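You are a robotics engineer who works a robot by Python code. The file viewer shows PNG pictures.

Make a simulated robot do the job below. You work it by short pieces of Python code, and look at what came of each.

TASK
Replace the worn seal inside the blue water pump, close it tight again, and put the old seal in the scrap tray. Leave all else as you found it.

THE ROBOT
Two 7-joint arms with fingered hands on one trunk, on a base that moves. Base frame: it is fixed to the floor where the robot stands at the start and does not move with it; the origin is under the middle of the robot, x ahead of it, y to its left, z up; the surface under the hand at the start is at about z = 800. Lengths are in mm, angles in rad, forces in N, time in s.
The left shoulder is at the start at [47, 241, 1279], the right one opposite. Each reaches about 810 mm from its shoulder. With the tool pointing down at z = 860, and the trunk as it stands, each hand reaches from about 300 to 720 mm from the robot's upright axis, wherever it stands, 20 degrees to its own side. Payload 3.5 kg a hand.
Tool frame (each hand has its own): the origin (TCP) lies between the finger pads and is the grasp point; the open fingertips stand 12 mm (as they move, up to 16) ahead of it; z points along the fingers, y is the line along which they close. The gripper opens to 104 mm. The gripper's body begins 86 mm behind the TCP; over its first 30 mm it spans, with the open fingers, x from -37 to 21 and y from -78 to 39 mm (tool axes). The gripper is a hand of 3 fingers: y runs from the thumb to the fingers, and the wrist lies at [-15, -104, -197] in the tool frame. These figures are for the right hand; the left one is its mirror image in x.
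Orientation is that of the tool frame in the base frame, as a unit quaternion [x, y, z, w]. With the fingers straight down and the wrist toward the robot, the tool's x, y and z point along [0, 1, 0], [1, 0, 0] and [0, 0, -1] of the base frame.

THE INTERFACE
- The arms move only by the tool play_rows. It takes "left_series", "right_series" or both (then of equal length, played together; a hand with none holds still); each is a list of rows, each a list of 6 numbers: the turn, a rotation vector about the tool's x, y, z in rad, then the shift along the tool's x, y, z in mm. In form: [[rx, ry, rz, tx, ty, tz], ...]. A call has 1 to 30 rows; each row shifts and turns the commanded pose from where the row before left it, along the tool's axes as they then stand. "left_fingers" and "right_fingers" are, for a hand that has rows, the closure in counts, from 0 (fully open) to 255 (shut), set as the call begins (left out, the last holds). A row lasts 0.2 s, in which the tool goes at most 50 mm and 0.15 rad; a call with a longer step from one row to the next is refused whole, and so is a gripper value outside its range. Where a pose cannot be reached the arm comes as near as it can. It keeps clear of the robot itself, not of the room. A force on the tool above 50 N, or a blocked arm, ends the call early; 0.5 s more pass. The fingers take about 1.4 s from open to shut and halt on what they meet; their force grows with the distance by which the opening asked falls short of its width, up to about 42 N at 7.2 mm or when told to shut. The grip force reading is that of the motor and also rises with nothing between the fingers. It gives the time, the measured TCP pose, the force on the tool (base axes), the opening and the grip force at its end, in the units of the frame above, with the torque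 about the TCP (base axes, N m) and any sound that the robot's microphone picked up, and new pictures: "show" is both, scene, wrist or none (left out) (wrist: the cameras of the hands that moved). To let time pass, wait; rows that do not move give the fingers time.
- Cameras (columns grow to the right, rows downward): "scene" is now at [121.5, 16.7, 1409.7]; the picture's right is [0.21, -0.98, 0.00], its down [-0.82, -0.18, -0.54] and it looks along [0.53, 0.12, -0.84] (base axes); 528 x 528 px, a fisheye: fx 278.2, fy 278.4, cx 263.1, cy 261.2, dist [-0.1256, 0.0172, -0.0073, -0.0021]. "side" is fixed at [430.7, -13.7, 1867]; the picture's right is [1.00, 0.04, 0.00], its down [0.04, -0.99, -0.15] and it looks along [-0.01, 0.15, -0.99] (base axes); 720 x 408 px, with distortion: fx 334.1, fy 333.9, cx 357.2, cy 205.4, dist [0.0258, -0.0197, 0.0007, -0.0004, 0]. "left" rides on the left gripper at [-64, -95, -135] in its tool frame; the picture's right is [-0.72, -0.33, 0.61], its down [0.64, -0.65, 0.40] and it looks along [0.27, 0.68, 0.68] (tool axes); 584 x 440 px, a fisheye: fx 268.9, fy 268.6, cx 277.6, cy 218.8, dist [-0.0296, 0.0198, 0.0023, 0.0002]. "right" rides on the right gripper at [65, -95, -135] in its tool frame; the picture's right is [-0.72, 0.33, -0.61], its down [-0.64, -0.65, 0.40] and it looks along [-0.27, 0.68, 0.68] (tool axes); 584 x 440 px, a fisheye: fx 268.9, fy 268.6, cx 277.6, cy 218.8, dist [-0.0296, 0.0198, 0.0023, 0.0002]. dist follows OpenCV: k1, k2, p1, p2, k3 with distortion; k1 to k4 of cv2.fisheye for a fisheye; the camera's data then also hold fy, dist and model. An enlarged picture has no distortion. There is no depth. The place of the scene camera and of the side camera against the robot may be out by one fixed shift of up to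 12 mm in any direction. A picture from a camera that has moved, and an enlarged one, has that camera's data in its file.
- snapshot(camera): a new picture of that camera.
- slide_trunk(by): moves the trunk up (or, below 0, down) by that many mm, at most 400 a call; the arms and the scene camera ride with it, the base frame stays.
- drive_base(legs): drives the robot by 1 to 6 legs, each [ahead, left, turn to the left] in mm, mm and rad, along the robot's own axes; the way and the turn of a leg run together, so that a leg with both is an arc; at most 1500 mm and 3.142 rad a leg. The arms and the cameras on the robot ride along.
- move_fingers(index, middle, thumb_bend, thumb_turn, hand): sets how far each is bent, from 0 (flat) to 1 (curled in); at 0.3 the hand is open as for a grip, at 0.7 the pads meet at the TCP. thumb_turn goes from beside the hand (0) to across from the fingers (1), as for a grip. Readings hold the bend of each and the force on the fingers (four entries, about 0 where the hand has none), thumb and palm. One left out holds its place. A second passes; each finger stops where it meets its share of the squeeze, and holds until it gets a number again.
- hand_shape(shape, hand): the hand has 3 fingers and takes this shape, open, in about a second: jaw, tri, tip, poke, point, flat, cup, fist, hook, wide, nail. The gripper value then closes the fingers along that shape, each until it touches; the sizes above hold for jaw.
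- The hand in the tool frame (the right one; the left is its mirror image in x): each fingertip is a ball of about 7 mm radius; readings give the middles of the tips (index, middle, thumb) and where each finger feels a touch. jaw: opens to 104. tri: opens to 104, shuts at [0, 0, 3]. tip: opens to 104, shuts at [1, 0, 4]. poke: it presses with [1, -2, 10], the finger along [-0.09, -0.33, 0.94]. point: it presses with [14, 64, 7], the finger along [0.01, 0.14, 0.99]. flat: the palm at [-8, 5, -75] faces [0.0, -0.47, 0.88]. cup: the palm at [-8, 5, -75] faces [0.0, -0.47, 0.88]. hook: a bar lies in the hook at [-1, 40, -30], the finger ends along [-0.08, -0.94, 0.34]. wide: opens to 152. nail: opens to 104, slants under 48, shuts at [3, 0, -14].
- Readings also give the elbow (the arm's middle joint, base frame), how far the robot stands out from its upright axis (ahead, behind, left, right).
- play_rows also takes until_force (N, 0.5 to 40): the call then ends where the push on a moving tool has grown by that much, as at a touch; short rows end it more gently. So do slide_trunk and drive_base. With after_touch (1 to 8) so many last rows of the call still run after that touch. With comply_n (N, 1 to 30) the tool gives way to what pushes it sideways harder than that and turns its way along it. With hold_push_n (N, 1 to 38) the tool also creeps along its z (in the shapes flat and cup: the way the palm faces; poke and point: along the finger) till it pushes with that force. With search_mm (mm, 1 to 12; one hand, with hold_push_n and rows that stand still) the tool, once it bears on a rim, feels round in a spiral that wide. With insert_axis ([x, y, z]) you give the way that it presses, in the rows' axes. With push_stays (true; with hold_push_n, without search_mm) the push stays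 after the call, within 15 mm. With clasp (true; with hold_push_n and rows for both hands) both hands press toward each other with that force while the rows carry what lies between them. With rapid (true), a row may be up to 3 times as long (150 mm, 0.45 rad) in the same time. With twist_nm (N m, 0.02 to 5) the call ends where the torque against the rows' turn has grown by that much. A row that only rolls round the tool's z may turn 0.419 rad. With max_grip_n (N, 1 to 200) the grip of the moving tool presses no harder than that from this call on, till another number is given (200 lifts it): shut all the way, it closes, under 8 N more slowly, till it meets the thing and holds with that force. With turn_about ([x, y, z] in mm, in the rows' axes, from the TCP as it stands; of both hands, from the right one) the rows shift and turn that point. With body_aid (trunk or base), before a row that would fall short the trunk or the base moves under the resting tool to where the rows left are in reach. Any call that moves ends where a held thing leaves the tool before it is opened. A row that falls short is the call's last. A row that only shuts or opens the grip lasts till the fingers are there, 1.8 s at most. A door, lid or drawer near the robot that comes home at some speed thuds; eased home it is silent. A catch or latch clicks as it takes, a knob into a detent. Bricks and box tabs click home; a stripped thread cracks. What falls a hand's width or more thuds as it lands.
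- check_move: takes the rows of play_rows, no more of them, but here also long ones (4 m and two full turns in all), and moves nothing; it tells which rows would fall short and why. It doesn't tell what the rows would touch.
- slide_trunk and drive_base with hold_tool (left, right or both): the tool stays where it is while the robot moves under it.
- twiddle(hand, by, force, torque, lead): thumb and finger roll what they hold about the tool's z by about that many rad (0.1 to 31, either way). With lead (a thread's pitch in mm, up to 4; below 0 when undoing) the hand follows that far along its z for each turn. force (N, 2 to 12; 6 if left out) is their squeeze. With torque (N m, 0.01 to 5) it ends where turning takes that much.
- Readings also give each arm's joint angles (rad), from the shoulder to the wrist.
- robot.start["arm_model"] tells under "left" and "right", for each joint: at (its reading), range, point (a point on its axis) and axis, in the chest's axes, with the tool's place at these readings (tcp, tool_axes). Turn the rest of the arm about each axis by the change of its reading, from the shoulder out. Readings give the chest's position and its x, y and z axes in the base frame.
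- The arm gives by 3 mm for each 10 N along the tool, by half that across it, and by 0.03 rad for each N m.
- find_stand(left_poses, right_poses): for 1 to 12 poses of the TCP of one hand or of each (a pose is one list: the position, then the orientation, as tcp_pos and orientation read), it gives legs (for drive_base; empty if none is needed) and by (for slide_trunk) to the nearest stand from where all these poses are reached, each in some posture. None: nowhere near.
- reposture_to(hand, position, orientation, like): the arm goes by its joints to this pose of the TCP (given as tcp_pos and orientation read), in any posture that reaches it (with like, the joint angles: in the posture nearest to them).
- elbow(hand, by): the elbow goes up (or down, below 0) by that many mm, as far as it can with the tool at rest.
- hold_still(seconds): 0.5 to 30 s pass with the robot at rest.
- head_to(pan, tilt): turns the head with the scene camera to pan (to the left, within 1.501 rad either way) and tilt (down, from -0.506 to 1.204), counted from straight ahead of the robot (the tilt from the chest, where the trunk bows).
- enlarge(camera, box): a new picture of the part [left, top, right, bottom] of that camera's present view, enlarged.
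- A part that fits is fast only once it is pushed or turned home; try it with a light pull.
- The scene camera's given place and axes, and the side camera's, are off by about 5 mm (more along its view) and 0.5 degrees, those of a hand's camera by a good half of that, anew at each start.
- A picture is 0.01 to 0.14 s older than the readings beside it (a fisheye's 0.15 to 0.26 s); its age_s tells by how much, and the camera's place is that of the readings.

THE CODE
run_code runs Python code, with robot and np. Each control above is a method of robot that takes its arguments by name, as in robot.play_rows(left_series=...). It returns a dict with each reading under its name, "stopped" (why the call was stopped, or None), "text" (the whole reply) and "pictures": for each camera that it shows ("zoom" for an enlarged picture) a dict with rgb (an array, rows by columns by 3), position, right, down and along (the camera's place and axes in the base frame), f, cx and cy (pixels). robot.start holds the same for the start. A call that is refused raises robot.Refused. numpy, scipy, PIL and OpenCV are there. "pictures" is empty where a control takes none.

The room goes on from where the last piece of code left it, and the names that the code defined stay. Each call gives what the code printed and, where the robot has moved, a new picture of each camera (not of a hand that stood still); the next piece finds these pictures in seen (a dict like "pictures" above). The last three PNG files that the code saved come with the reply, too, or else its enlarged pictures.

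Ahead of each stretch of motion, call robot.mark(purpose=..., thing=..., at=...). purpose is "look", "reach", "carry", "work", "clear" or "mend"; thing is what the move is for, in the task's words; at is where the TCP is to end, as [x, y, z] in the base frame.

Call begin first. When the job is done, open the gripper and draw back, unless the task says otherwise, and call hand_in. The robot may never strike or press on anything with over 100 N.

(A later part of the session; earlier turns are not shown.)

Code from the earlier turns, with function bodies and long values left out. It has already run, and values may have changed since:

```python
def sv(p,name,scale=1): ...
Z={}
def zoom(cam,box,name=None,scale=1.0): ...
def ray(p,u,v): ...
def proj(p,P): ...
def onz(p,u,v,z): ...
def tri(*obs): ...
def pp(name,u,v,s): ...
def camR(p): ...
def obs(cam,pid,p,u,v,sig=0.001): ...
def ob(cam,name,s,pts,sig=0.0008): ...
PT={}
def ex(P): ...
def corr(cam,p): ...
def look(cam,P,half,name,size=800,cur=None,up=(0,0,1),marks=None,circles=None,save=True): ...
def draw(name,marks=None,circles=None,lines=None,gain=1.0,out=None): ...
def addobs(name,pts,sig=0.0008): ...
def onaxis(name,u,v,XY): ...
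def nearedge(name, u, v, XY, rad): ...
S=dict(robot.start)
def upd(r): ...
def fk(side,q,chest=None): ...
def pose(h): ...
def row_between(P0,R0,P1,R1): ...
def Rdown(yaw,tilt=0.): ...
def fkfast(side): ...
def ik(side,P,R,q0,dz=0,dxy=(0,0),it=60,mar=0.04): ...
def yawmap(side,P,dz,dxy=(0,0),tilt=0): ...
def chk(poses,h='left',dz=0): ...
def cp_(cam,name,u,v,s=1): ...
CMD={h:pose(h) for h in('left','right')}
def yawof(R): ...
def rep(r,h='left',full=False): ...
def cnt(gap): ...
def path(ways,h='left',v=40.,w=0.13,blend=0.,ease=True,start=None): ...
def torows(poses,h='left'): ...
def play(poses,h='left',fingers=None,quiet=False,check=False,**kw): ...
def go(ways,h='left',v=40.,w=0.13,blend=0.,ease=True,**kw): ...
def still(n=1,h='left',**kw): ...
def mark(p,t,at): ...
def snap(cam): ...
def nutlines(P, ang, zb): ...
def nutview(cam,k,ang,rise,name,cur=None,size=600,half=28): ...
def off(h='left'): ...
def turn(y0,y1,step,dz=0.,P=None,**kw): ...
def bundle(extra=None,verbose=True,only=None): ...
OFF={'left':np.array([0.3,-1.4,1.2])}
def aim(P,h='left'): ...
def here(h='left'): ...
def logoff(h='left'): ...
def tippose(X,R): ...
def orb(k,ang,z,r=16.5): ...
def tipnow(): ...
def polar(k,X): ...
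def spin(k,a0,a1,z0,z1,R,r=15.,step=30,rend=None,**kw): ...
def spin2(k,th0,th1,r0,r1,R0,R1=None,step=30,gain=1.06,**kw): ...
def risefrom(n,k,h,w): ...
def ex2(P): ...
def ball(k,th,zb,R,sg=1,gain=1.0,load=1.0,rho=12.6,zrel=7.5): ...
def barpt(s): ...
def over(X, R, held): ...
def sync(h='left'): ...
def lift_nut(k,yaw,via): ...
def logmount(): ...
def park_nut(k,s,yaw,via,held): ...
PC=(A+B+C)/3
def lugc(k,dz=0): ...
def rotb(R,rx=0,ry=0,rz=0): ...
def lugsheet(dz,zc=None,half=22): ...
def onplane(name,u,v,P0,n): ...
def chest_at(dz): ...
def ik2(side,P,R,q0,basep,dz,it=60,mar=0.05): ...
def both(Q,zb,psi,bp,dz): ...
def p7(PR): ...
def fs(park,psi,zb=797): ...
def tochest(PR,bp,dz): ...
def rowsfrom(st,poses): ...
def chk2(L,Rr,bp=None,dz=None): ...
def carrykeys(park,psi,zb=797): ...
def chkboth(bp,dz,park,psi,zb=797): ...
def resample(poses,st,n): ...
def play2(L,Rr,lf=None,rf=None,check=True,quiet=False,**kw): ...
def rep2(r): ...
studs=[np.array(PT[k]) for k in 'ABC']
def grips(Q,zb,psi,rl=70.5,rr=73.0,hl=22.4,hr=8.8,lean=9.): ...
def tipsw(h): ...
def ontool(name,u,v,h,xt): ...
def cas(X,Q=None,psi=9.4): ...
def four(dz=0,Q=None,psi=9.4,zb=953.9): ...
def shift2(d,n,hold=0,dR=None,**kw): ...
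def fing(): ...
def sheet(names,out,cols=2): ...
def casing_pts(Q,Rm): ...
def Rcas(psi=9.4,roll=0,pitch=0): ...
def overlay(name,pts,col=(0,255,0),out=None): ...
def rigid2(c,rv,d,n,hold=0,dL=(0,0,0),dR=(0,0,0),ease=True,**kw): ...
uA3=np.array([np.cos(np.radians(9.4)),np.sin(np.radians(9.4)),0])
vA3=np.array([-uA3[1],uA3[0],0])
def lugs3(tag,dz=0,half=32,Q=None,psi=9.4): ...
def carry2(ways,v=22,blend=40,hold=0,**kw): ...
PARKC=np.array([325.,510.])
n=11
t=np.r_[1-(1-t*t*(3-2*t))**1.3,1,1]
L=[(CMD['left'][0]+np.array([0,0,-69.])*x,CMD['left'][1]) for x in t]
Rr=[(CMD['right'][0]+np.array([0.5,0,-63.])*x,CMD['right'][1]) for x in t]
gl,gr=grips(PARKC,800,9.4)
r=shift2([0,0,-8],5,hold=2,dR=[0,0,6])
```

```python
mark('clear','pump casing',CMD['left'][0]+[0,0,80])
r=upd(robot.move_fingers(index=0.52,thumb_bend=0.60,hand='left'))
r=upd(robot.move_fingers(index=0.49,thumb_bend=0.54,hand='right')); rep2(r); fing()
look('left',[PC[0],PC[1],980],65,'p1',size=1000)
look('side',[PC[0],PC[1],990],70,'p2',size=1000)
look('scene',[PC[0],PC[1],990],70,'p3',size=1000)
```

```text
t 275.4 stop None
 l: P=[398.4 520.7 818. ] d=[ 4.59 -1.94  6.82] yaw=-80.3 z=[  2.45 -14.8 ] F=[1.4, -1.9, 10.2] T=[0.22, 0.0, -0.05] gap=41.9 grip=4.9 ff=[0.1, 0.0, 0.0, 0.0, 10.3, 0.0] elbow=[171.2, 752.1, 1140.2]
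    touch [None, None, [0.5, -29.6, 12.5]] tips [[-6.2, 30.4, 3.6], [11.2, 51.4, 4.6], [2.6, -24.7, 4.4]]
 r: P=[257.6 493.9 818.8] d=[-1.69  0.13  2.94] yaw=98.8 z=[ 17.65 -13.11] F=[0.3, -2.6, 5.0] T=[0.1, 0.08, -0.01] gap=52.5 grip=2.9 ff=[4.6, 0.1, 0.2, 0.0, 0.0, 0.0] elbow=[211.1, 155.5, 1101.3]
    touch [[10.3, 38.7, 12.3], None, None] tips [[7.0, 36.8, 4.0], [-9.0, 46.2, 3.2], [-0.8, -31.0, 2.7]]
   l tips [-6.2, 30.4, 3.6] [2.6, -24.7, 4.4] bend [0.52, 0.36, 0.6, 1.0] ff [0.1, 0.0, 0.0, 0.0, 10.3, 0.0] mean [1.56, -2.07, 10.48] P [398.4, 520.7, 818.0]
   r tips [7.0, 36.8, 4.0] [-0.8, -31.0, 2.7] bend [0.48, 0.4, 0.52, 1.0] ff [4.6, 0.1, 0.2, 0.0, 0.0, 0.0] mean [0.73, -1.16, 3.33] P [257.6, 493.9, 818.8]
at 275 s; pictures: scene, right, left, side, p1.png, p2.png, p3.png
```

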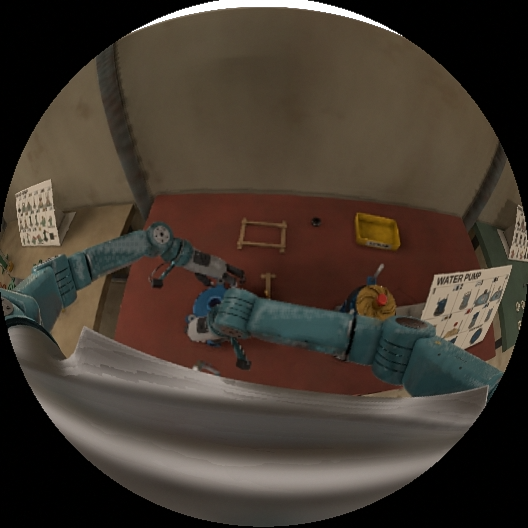

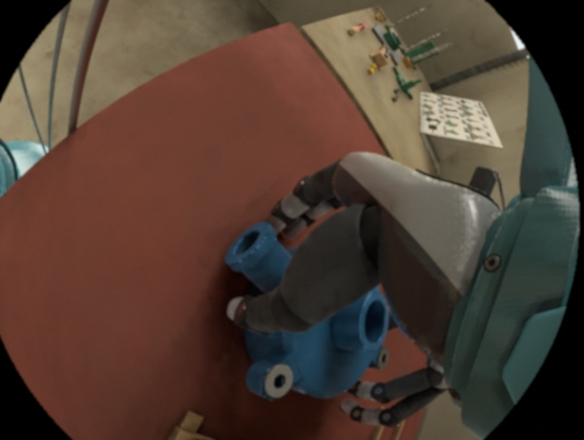

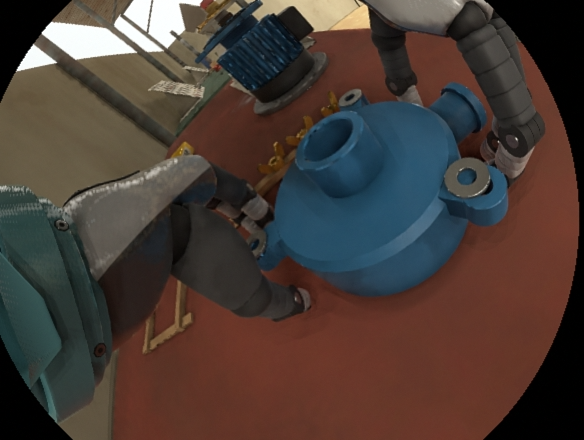

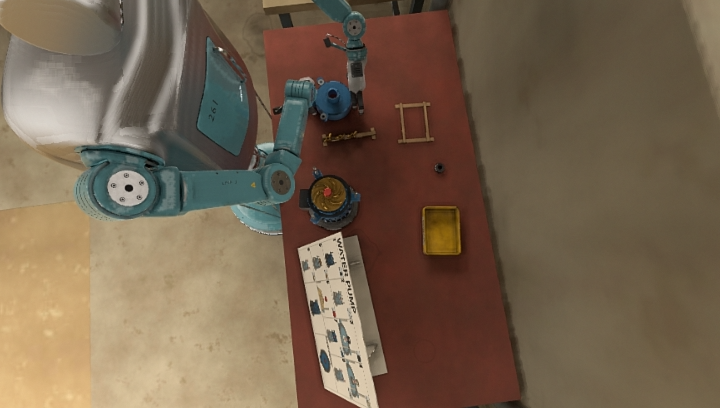

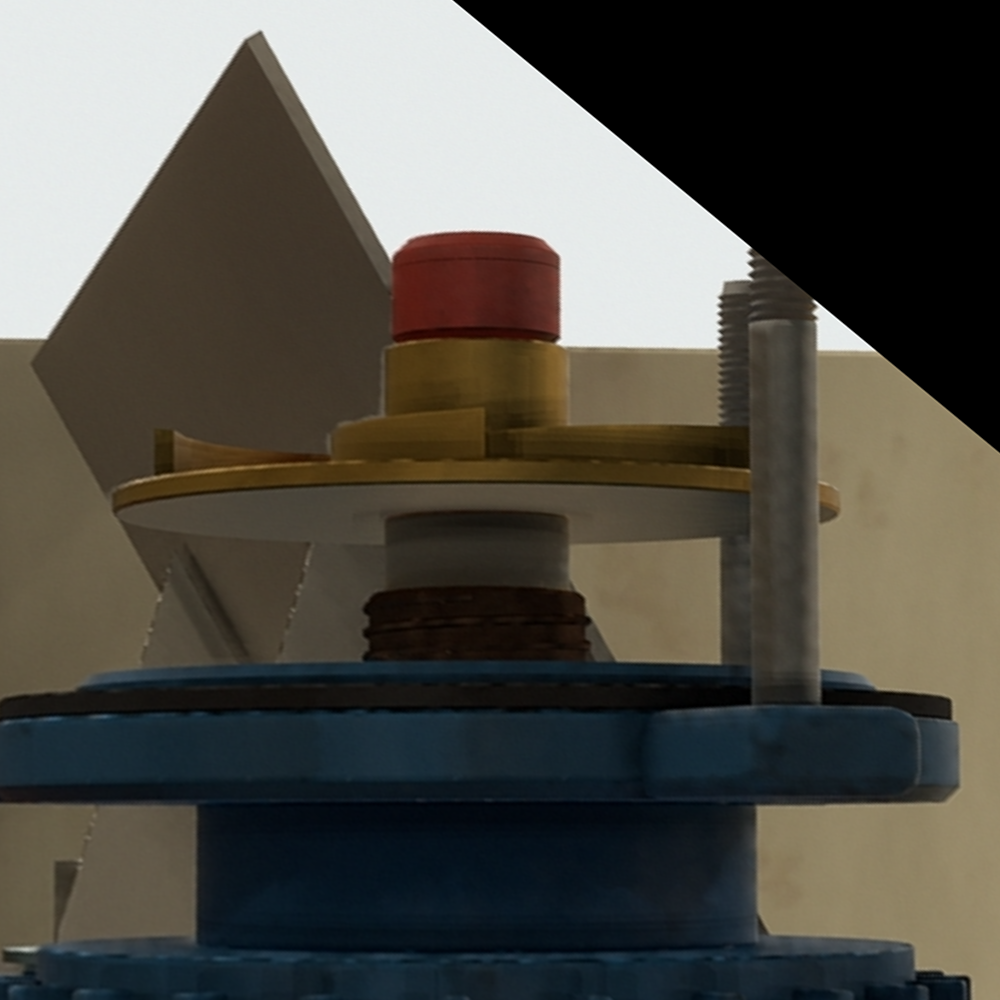

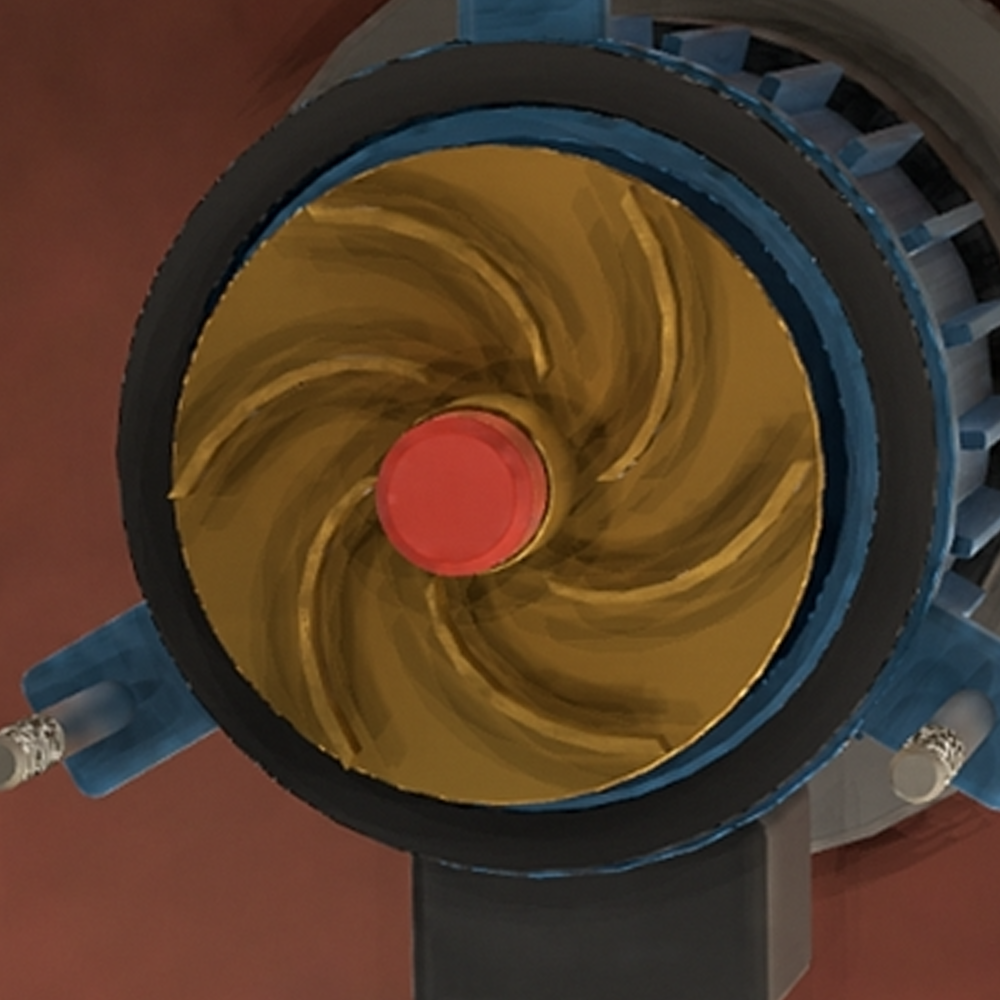

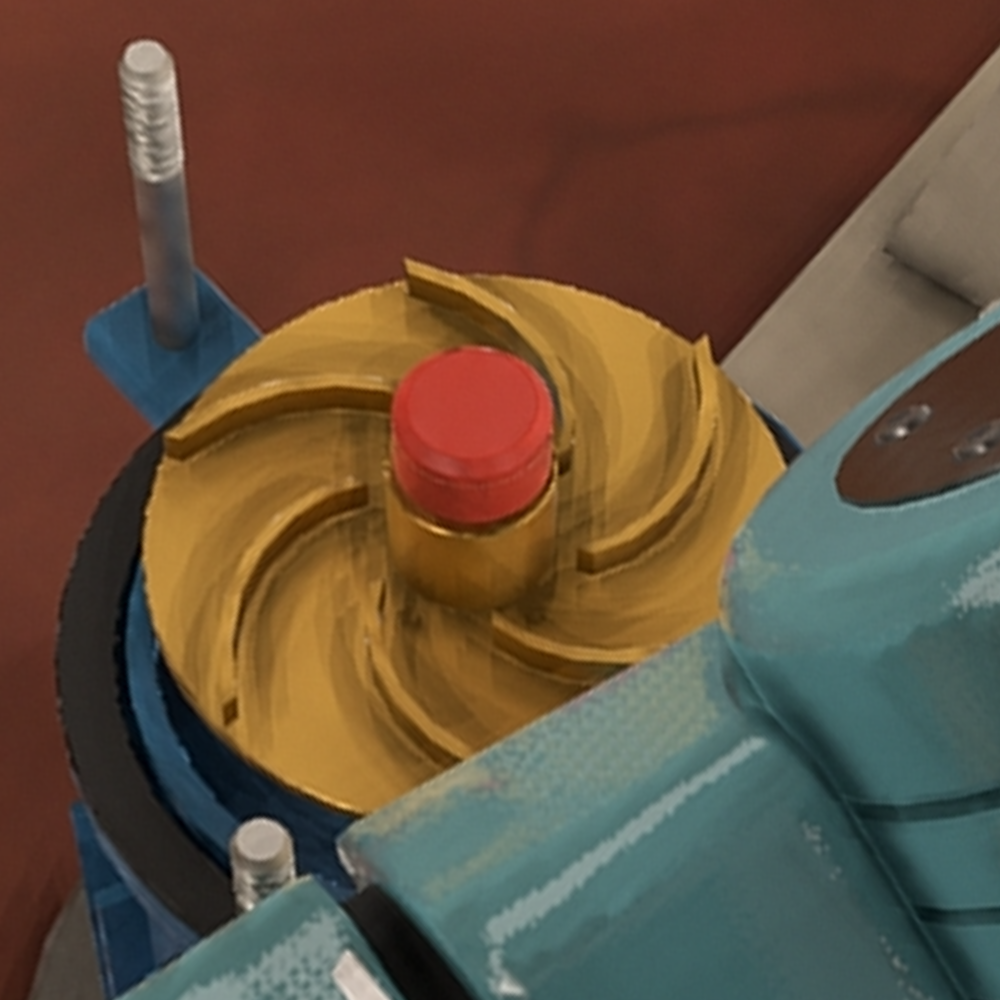

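```python
for nm,(u,v) in (('studC top',(733,281)),):
    print(nm,onaxis('p1',u,v,PT['C']))
for nm,(u,v) in (('cap top',(476,240)),('cap bot',(392,343)),('plate top',(476,497)),('plate bot',(476,516)),('spacer bot',(386,594)),('seal low',(364,661))):
    print(nm,onaxis('p1',u,v,PC))
print(tri((Z['p2'],453,495),(Z['p3'],472,405)))
RL=Rdown(-60); RRc=Rdown(70)
PL=CMD['left'][0]; PR=CMD['right'][0]
L=path([(PL+[0,1,75],rotb(CMD['left'][1],4,0,0)),([400,440,1040],RL)],'left',v=32,blend=30)
Rr=path([(PR+[-3,0,75],rotb(CMD['right'][1],3,0,0)),([280,370,1050],Rdown(85)),([PC[0],PC[1],1065],RRc)],'right',v=42,blend=35)
print(len(L),len(Rr))
mark('reach','red cap on the shaft',[PC[0],PC[1],1004])
r=play2(L,Rr)
r=upd(robot.hand_shape(shape='tri',hand='right')); rep2(r); print(S['right_fingertips'])
look('right',[PC[0],PC[1],1000],85,'a',size=700,marks=studs); look('left',[PC[0],PC[1],1000],85,'b',size=700,marks=studs)
look('scene',[PARKC[0],PARKC[1],840],110,'c',size=700); look('side',[PARKC[0],PARKC[1],840],110,'d',size=700)
sheet(['a','b','c','d'],'s1',2)
```

```text
studC top (np.float64(1018.77), 5.71)
cap top (np.float64(1014.08), -3.07)
cap bot (np.float64(1000.45), -14.02)
plate top (np.float64(980.32), -3.06)
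plate bot (np.float64(977.85), -3.05)
spacer bot (np.float64(967.67), -14.71)
seal low (np.float64(958.98), -17.53)
(array([ 339.78,  159.61, 1012.31]), [0.13, 0.13])
10 14
t 278.6 stop None
 l: P=[ 401.6  440.  1041.3] d=[1.6 0.  1.3] yaw=-60.0 z=[ 0.59 -0.67] F=[-0.9, 0.2, 0.0] T=[-0.03, -0.02, 0.0] gap=47.2 grip=0.0 ff=[0.0, 0.0, 0.0, 0.0, 0.0, 0.0] elbow=[217.2, 782.3, 1224.3]
 r: P=[ 336.5  158.5 1067.8] d=[-0.55  1.31  2.8 ] yaw=70.1 z=[-0.27 -0.36] F=[0.3, -1.1, 0.2] T=[0.02, 0.0, -0.01] gap=48.3 grip=0.1 ff=[0.1, 0.1, 0.0, 0.0, 0.0, 0.0] elbow=[154.0, -167.6, 1219.1]
t 279.5 stop None
 l: P=[ 401.7  440.3 1041.1] d=[1.7 0.3 1.1] yaw=-60.1 z=[ 0.73 -0.42] F=[-0.1, 0.9, 0.1] T=[0.01, 0.0, 0.02] gap=47.2 grip=0.0 ff=[0.0, 0.0, 0.0, 0.0, 0.1, 0.0] elbow=[217.2, 782.3, 1224.3]
 r: P=[ 336.5  158.6 1067.8] d=[-0.55  1.41  2.8 ] yaw=70.1 z=[-0.1  -0.59] F=[0.3, 0.5, -0.7] T=[0.01, 0.0, -0.02] gap=98.4 grip=0.0 ff=[0.1, 0.2, 0.0, 0.0, 0.0, 0.0] elbow=[154.0, -167.6, 1219.1]
[[9.5, 56.6, 2.7], [-8.2, 58.5, 3.3], [0.3, -58.5, 2.3]]
at 280 s; pictures: scene, right, left, side, c.png, d.png, s1.png
```

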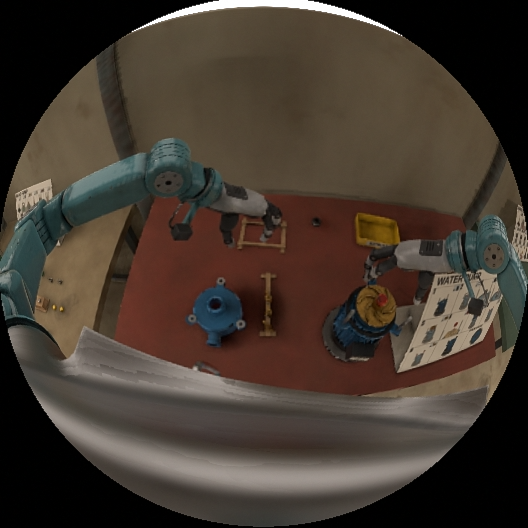

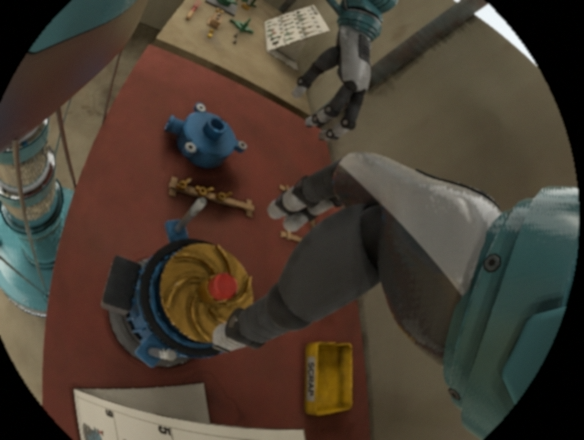

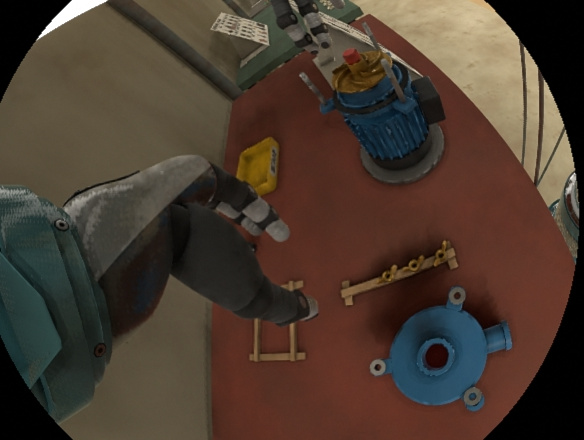

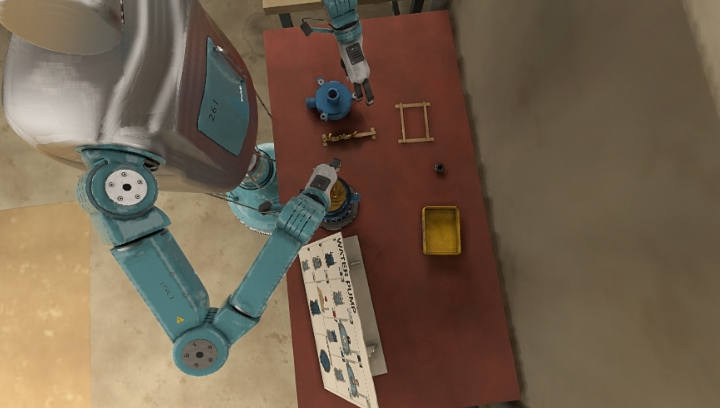

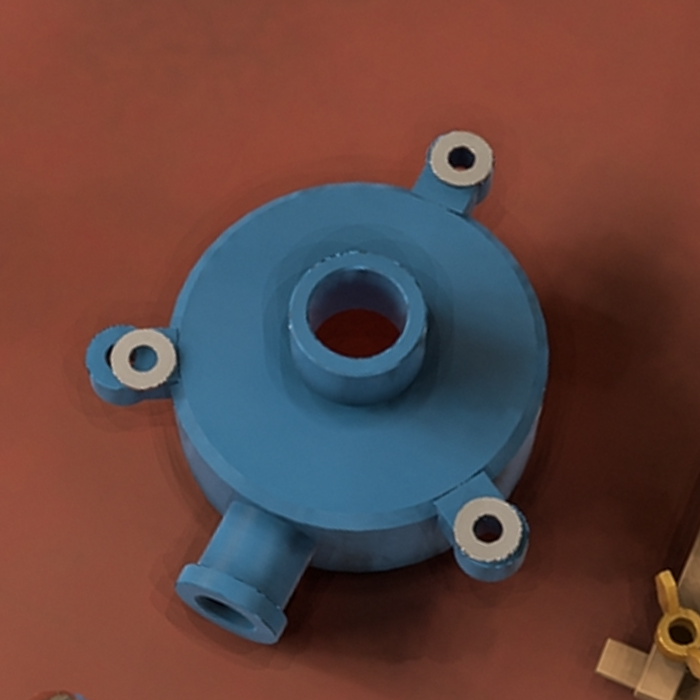

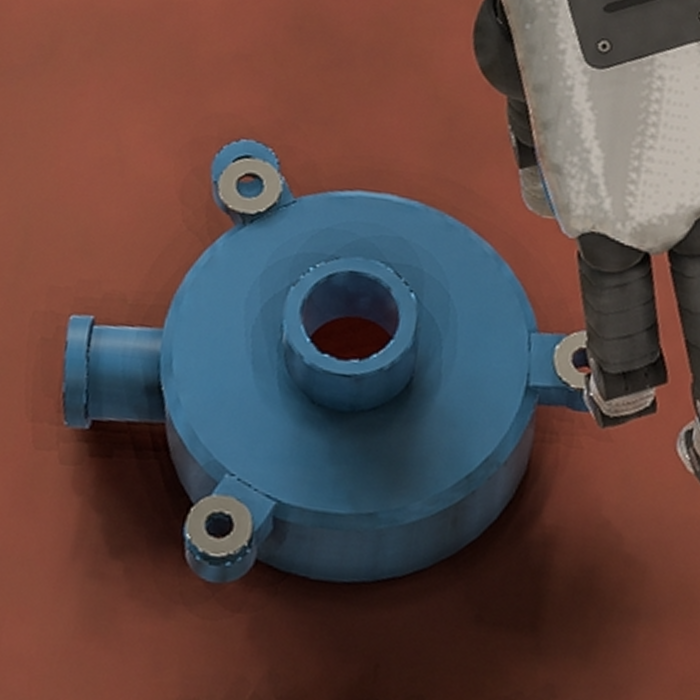

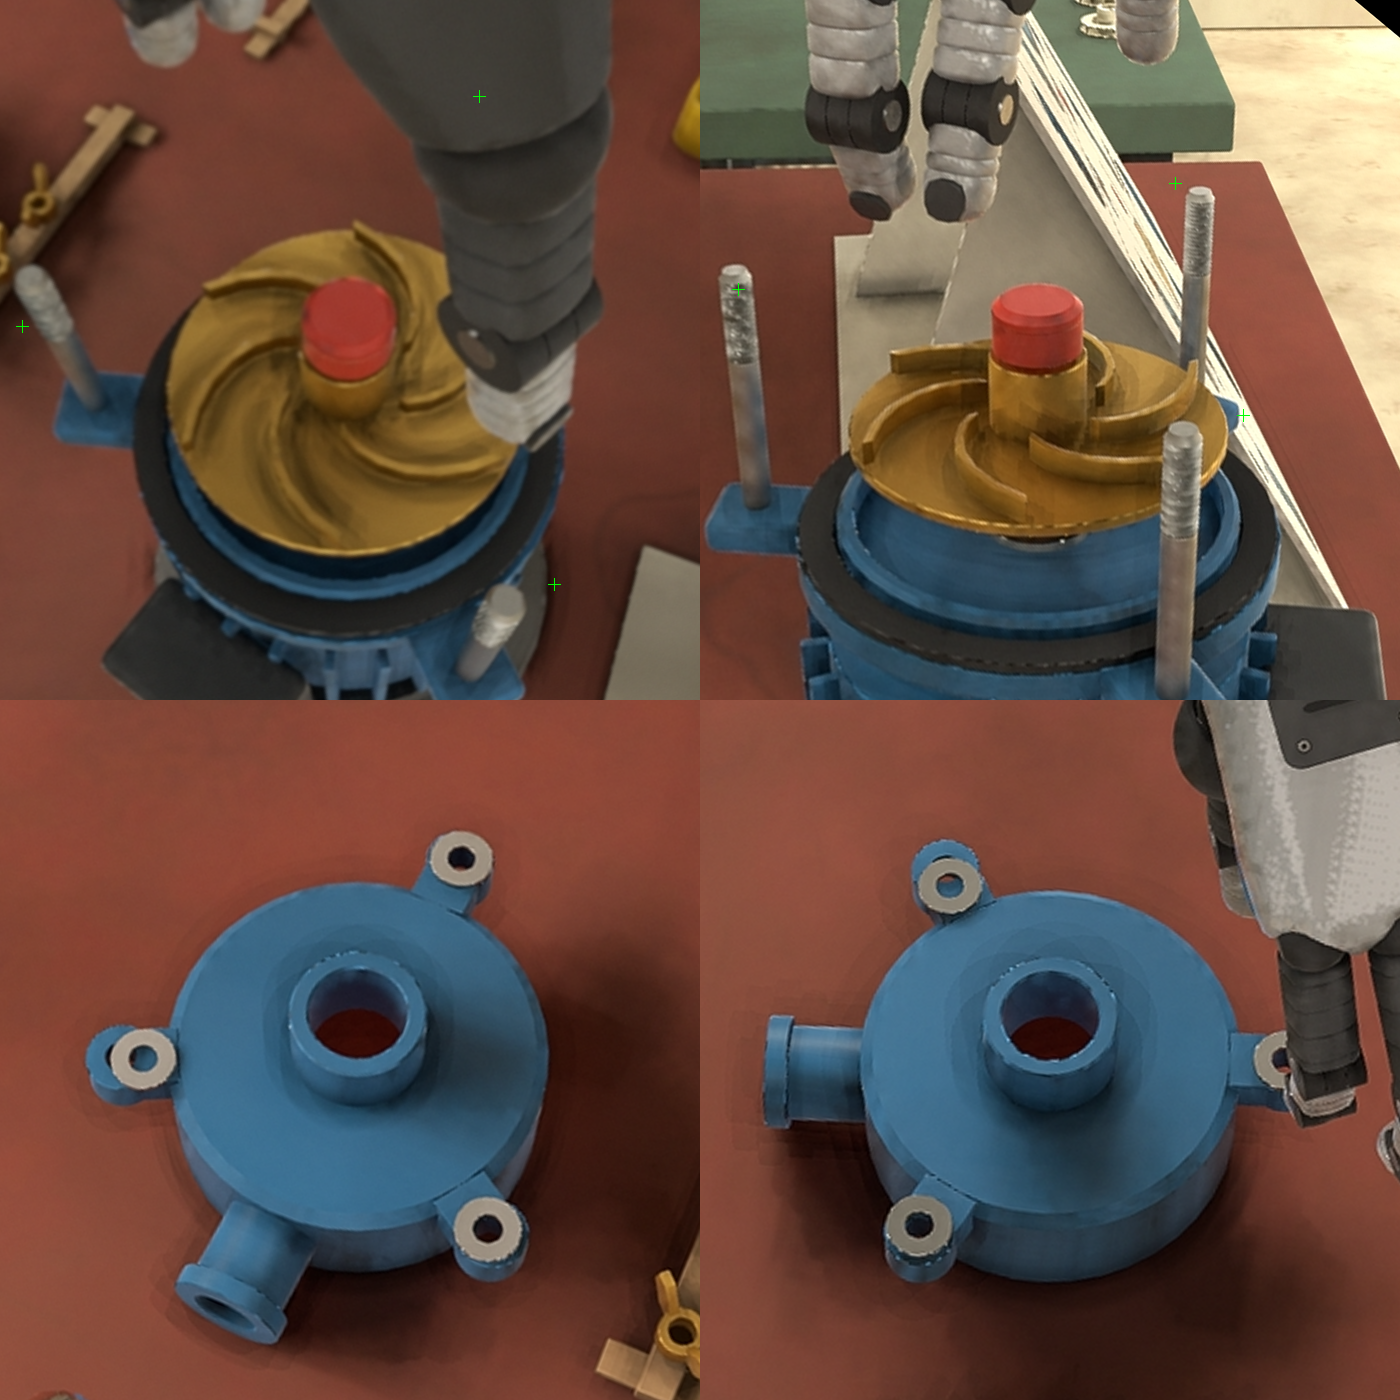

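```python
A=tri((Z['b'],36,271),(Z['p3'],147,59)); B=tri((Z['a'],30,277),(Z['b'],483,429),(Z['p3'],263,838)); C=tri((Z['a'],507,603),(Z['b'],500,191),(Z['p2'],916,776))
print(A,B,C)
cap=tri((Z['a'],349,312),(Z['b'],337,296),(Z['p2'],453,495),(Z['p3'],472,405)); print(cap)
M=(A[0]+B[0]+C[0])/3; print('centre',M,[np.degrees(np.arctan2(*(X[0]-M)[1::-1])) for X in(A,B,C)])
lines=[(np.array(PT[k]),np.array(PT[k])-[0,0,67]) for k in 'ABC']
for n in('B3','B4','Cr3','Cr4','Bl4','S4'): draw(n,marks=studs,lines=lines)
sheet(['B3','B4','Bl4','Cr3','Cr4','S4'],'s2',3)
draw('p2',marks=studs,lines=lines); draw('p3',marks=studs,lines=lines)
```

```text
(array([ 412.37,  161.25, 1018.3 ]), [0.22, 0.22]) (array([ 301.47,  222.67, 1017.75]), [0.83, 0.72, 0.5]) (array([ 303.31,   94.34, 1017.86]), [1.04, 0.75, 0.7])
(array([ 339.48,  159.24, 1014.  ]), [0.81, 1.13, 0.38, 1.12])
centre [ 339.05  159.42 1017.97] [np.float64(1.4291152263889202), np.float64(120.71409824336881), np.float64(-118.774565760445)]
at 280 s; pictures: s2.png, p2.png, p3.png
```

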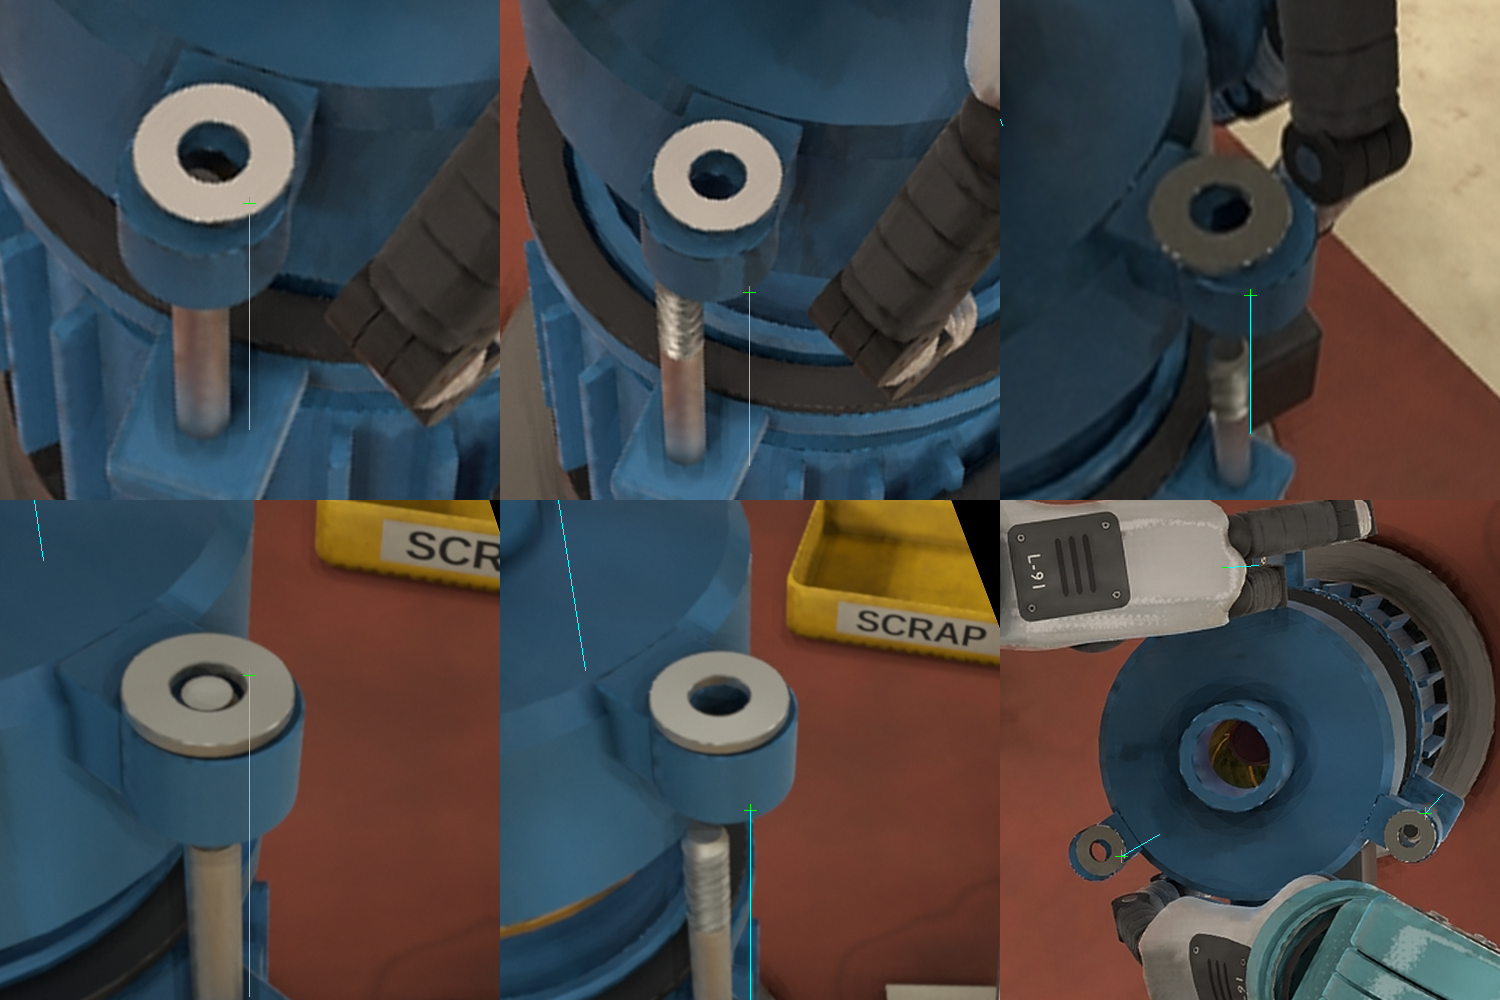

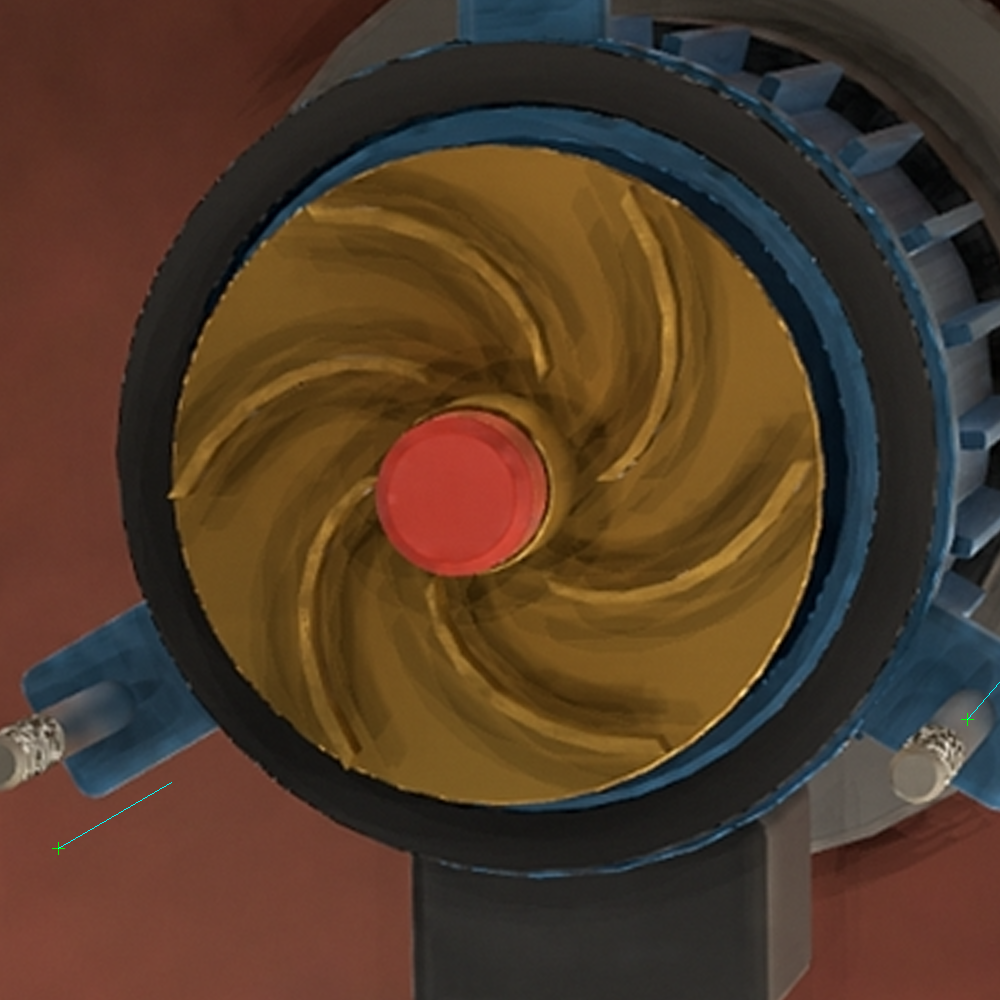

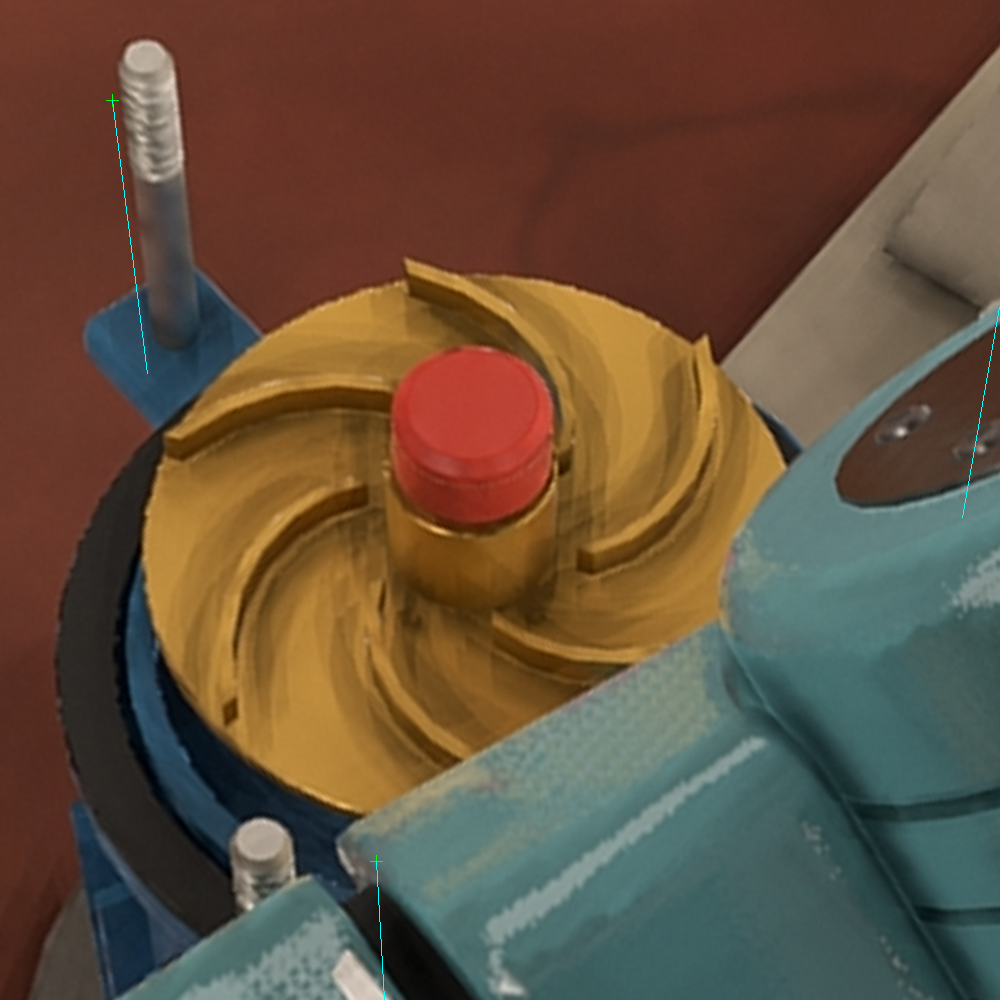

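```python
PT0=dict(PT); PC0=np.array(PC).copy()
PC=np.array([339.25,159.35]); YAW0=1.1
def setstuds():
    global PT,studs,uA3,vA3
    PT={k:np.array([PC[0]+73.6*np.cos(np.radians(YAW0+a)),PC[1]+73.6*np.sin(np.radians(YAW0+a)),1017.8]) for k,a in zip('ABC',(0,120,240))}
    studs=[PT[k] for k in 'ABC']; uA3=np.array([np.cos(np.radians(YAW0)),np.sin(np.radians(YAW0)),0]); vA3=np.array([-uA3[1],uA3[0],0])
setstuds()
OFF['right']=np.array([-0.5,1.2,2.6]); OFF['left']=np.array([1.4,0.0,1.2])
Pcap=over([PC[0],PC[1],1006.8],RRc,[0.5,1,4])
mark('reach','red cap on the shaft',Pcap)
r=go([(aim(Pcap+[0,0,25],'right'),RRc),(aim(Pcap,'right'),RRc)],'right',v=14,blend=10,fingers=cnt(42),max_grip_n=24)
print(S['right_fingertips']); logoff('right')
def cap3(z=1003,half=36,h='right'):
    t=tipsw(h)
    look('right',[PC[0],PC[1],z],half,'a',size=600,marks=t); look('left',[PC[0],PC[1],z],half,'b',size=600,marks=t); look('scene',[PC[0],PC[1],z],half,'c',size=600,marks=t)
    sheet(['a','b','c'],'s1',3)
cap3()
```

```text
t=281.4 stop=None P=[ 340.4  157.8 1009.6] yaw=70.2 z=[  -0.1    -0.59 -100.  ] F=[-0.5, -0.4, -0.2] T=[-0.01, 0.01, 0.01] gap=42.0 grip=0.0 ff=[0.0, 0.1, 0.0, 0.1, 0.0, 0.1]
    right joints allow a turn about the tool's z of: [1.571, -3.316]
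[[7.4, 27.5, 3.7], [-9.0, 28.2, 3.7], [0.5, -28.9, 3.3]]
   read-cmd [0.52 0.76 1.4 ] fk-cmd [0.65 1.35 1.6 ] rot [-5.91  1.04  3.31] chest [10.2, 328.0, 1333.5]
at 281 s; pictures: scene, right, side, b.png, c.png, s1.png
```

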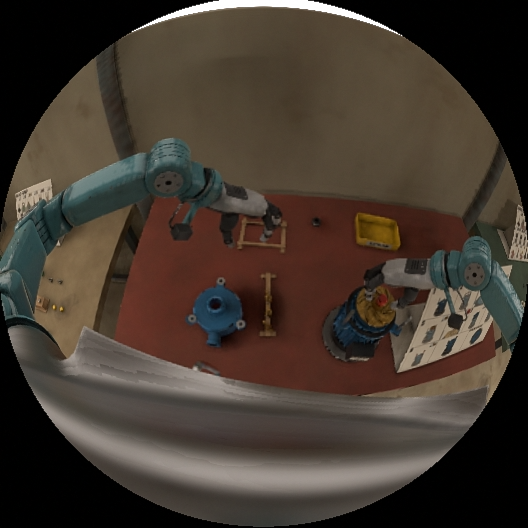

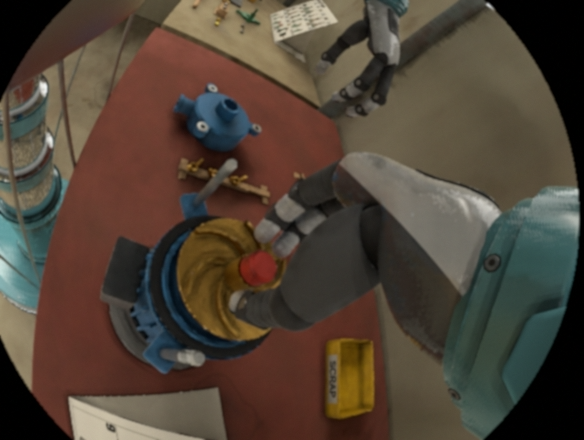

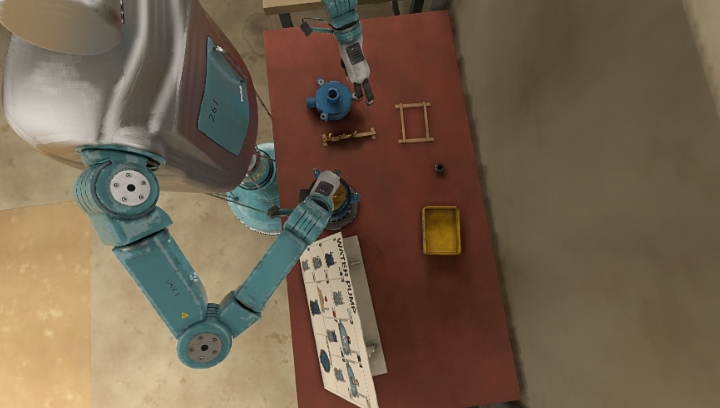

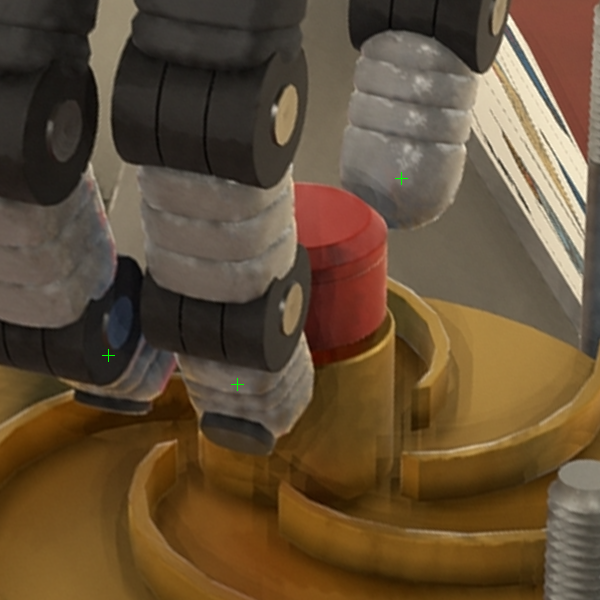

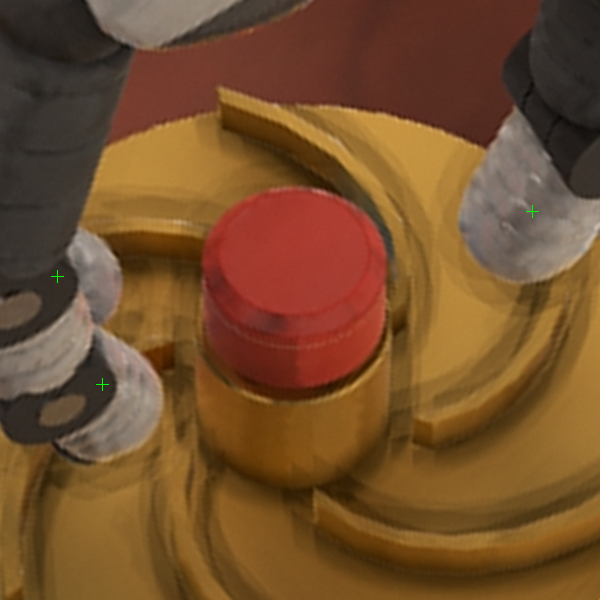

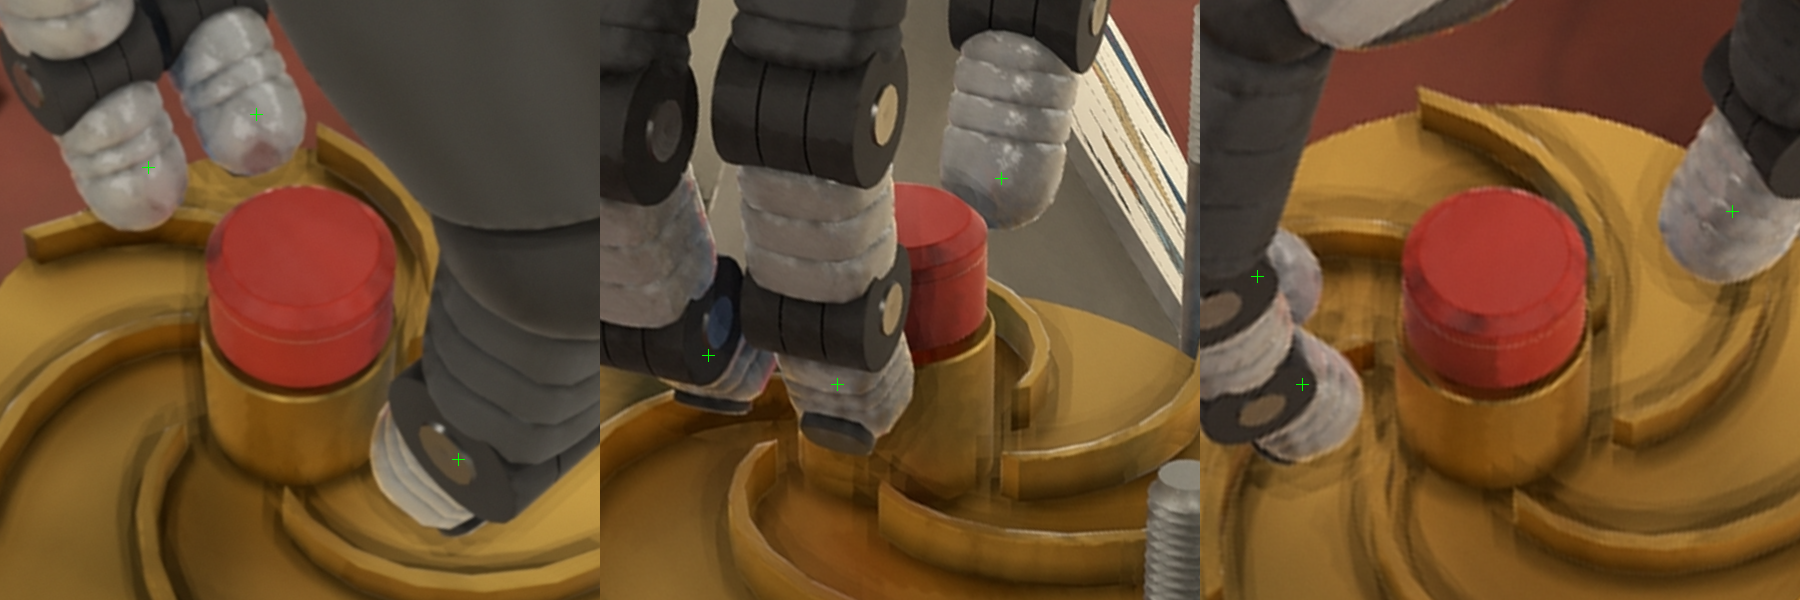

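```python
OFF['right']=np.array([0.6,1.0,1.6])
P1=CMD['right'][0]+RRc@np.array([1.2,0,-0.8])
r=play([(P1,RRc)],'right',quiet=True)
r=still(1,'right',fingers=255,max_grip_n=24); print(S['right_fingertips'],r.get('right_touch'))
CAPGRIP=(CMD['right'][0].copy(),RRc); CAPGRIP_meas=pose('right')
mark('work','red cap (pull off the shaft)',here('right')+[0,0,30])
for i in range(3):
    r=play([(CMD['right'][0]+[0,0,1.5],RRc),(CMD['right'][0]+[0,0,3],RRc)],'right'); print(S['right_fingertips'],r.get('right_touch'))
    if r.get('stopped') or S['right_ft_force'][2]<-9: break
cap3()
```

```text
t=284.1 stop=None P=[ 337.9  158.4 1009.3] yaw=70.2 z=[  -0.23   -0.16 -100.  ] F=[-0.9, 2.4, 0.6] T=[0.06, -0.07, 0.0] gap=13.9 grip=16.7 ff=[7.1, 8.0, 0.0, 0.0, 13.4, 0.0]
    right joints allow a turn about the tool's z of: [1.571, -3.316]
    right_mean force [-0.19, 0.6, 0.09]
    right_touch [[6.1, 7.5, 3.3], [-5.2, 10.3, 6.2], [0.0, -10.9, 0.7]]
[[9.0, 11.3, 4.1], [-10.0, 14.0, 4.4], [0.8, -13.7, 2.6]] [[6.1, 7.5, 3.3], [-5.2, 10.3, 6.2], [0.0, -10.9, 0.7]]
t=284.8 stop=None P=[ 338.   157.7 1010. ] yaw=70.1 z=[  -0.46   -0.32 -100.  ] F=[-1.6, 2.5, -5.8] T=[0.07, -0.05, -0.04] gap=12.6 grip=23.7 ff=[9.4, 11.4, 0.0, 0.1, 19.9, 0.0]
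    right joints allow a turn about the tool's z of: [1.571, -3.316]
    right_touch [[7.1, 7.8, 3.1], [-6.3, 12.1, 8.0], [-0.2, -8.1, 1.4]]
[[10.0, 11.0, 3.6], [-10.8, 14.4, 4.3], [1.3, -14.4, 1.6]] [[7.1, 7.8, 3.1], [-6.3, 12.1, 8.0], [-0.2, -8.1, 1.4]]
t=286.3 stop=None P=[ 338.7  157.  1016. ] yaw=70.1 z=[  -0.27   -0.36 -100.  ] F=[0.4, 0.7, 0.0] T=[-0.01, -0.02, -0.02] gap=11.9 grip=24.1 ff=[12.8, 15.1, 0.1, 0.1, 22.0, 0.0]
    right joints allow a turn about the tool's z of: [1.571, -3.316] | heard: pop
    right_touch [[7.3, 8.0, 3.5], [-7.0, 12.1, 3.4], [-0.7, -8.7, 1.5]]
[[10.2, 10.1, 4.3], [-9.6, 13.5, 4.2], [-0.3, -13.7, 1.8]] [[7.3, 8.0, 3.5], [-7.0, 12.1, 3.4], [-0.7, -8.7, 1.5]]
t=287.1 stop=None P=[ 337.3  159.2 1018.2] yaw=70.2 z=[  -0.07   -0.39 -100.  ] F=[-0.4, -0.2, 0.0] T=[0.01, 0.01, -0.02] gap=11.9 grip=16.9 ff=[8.2, 10.7, 0.0, 0.0, 17.1, 0.0]
    right joints allow a turn about the tool's z of: [1.571, -3.316]
    right_touch [[5.0, 7.1, 2.7], [-7.9, 10.1, 2.9], [-0.1, -9.9, 2.2]]
[[7.7, 10.1, 3.3], [-8.2, 13.2, 4.0], [0.8, -13.8, 1.7]] [[5.0, 7.1, 2.7], [-7.9, 10.1, 2.9], [-0.1, -9.9, 2.2]]
at 287 s; pictures: scene, right, side, b.png, c.png, s1.png
```

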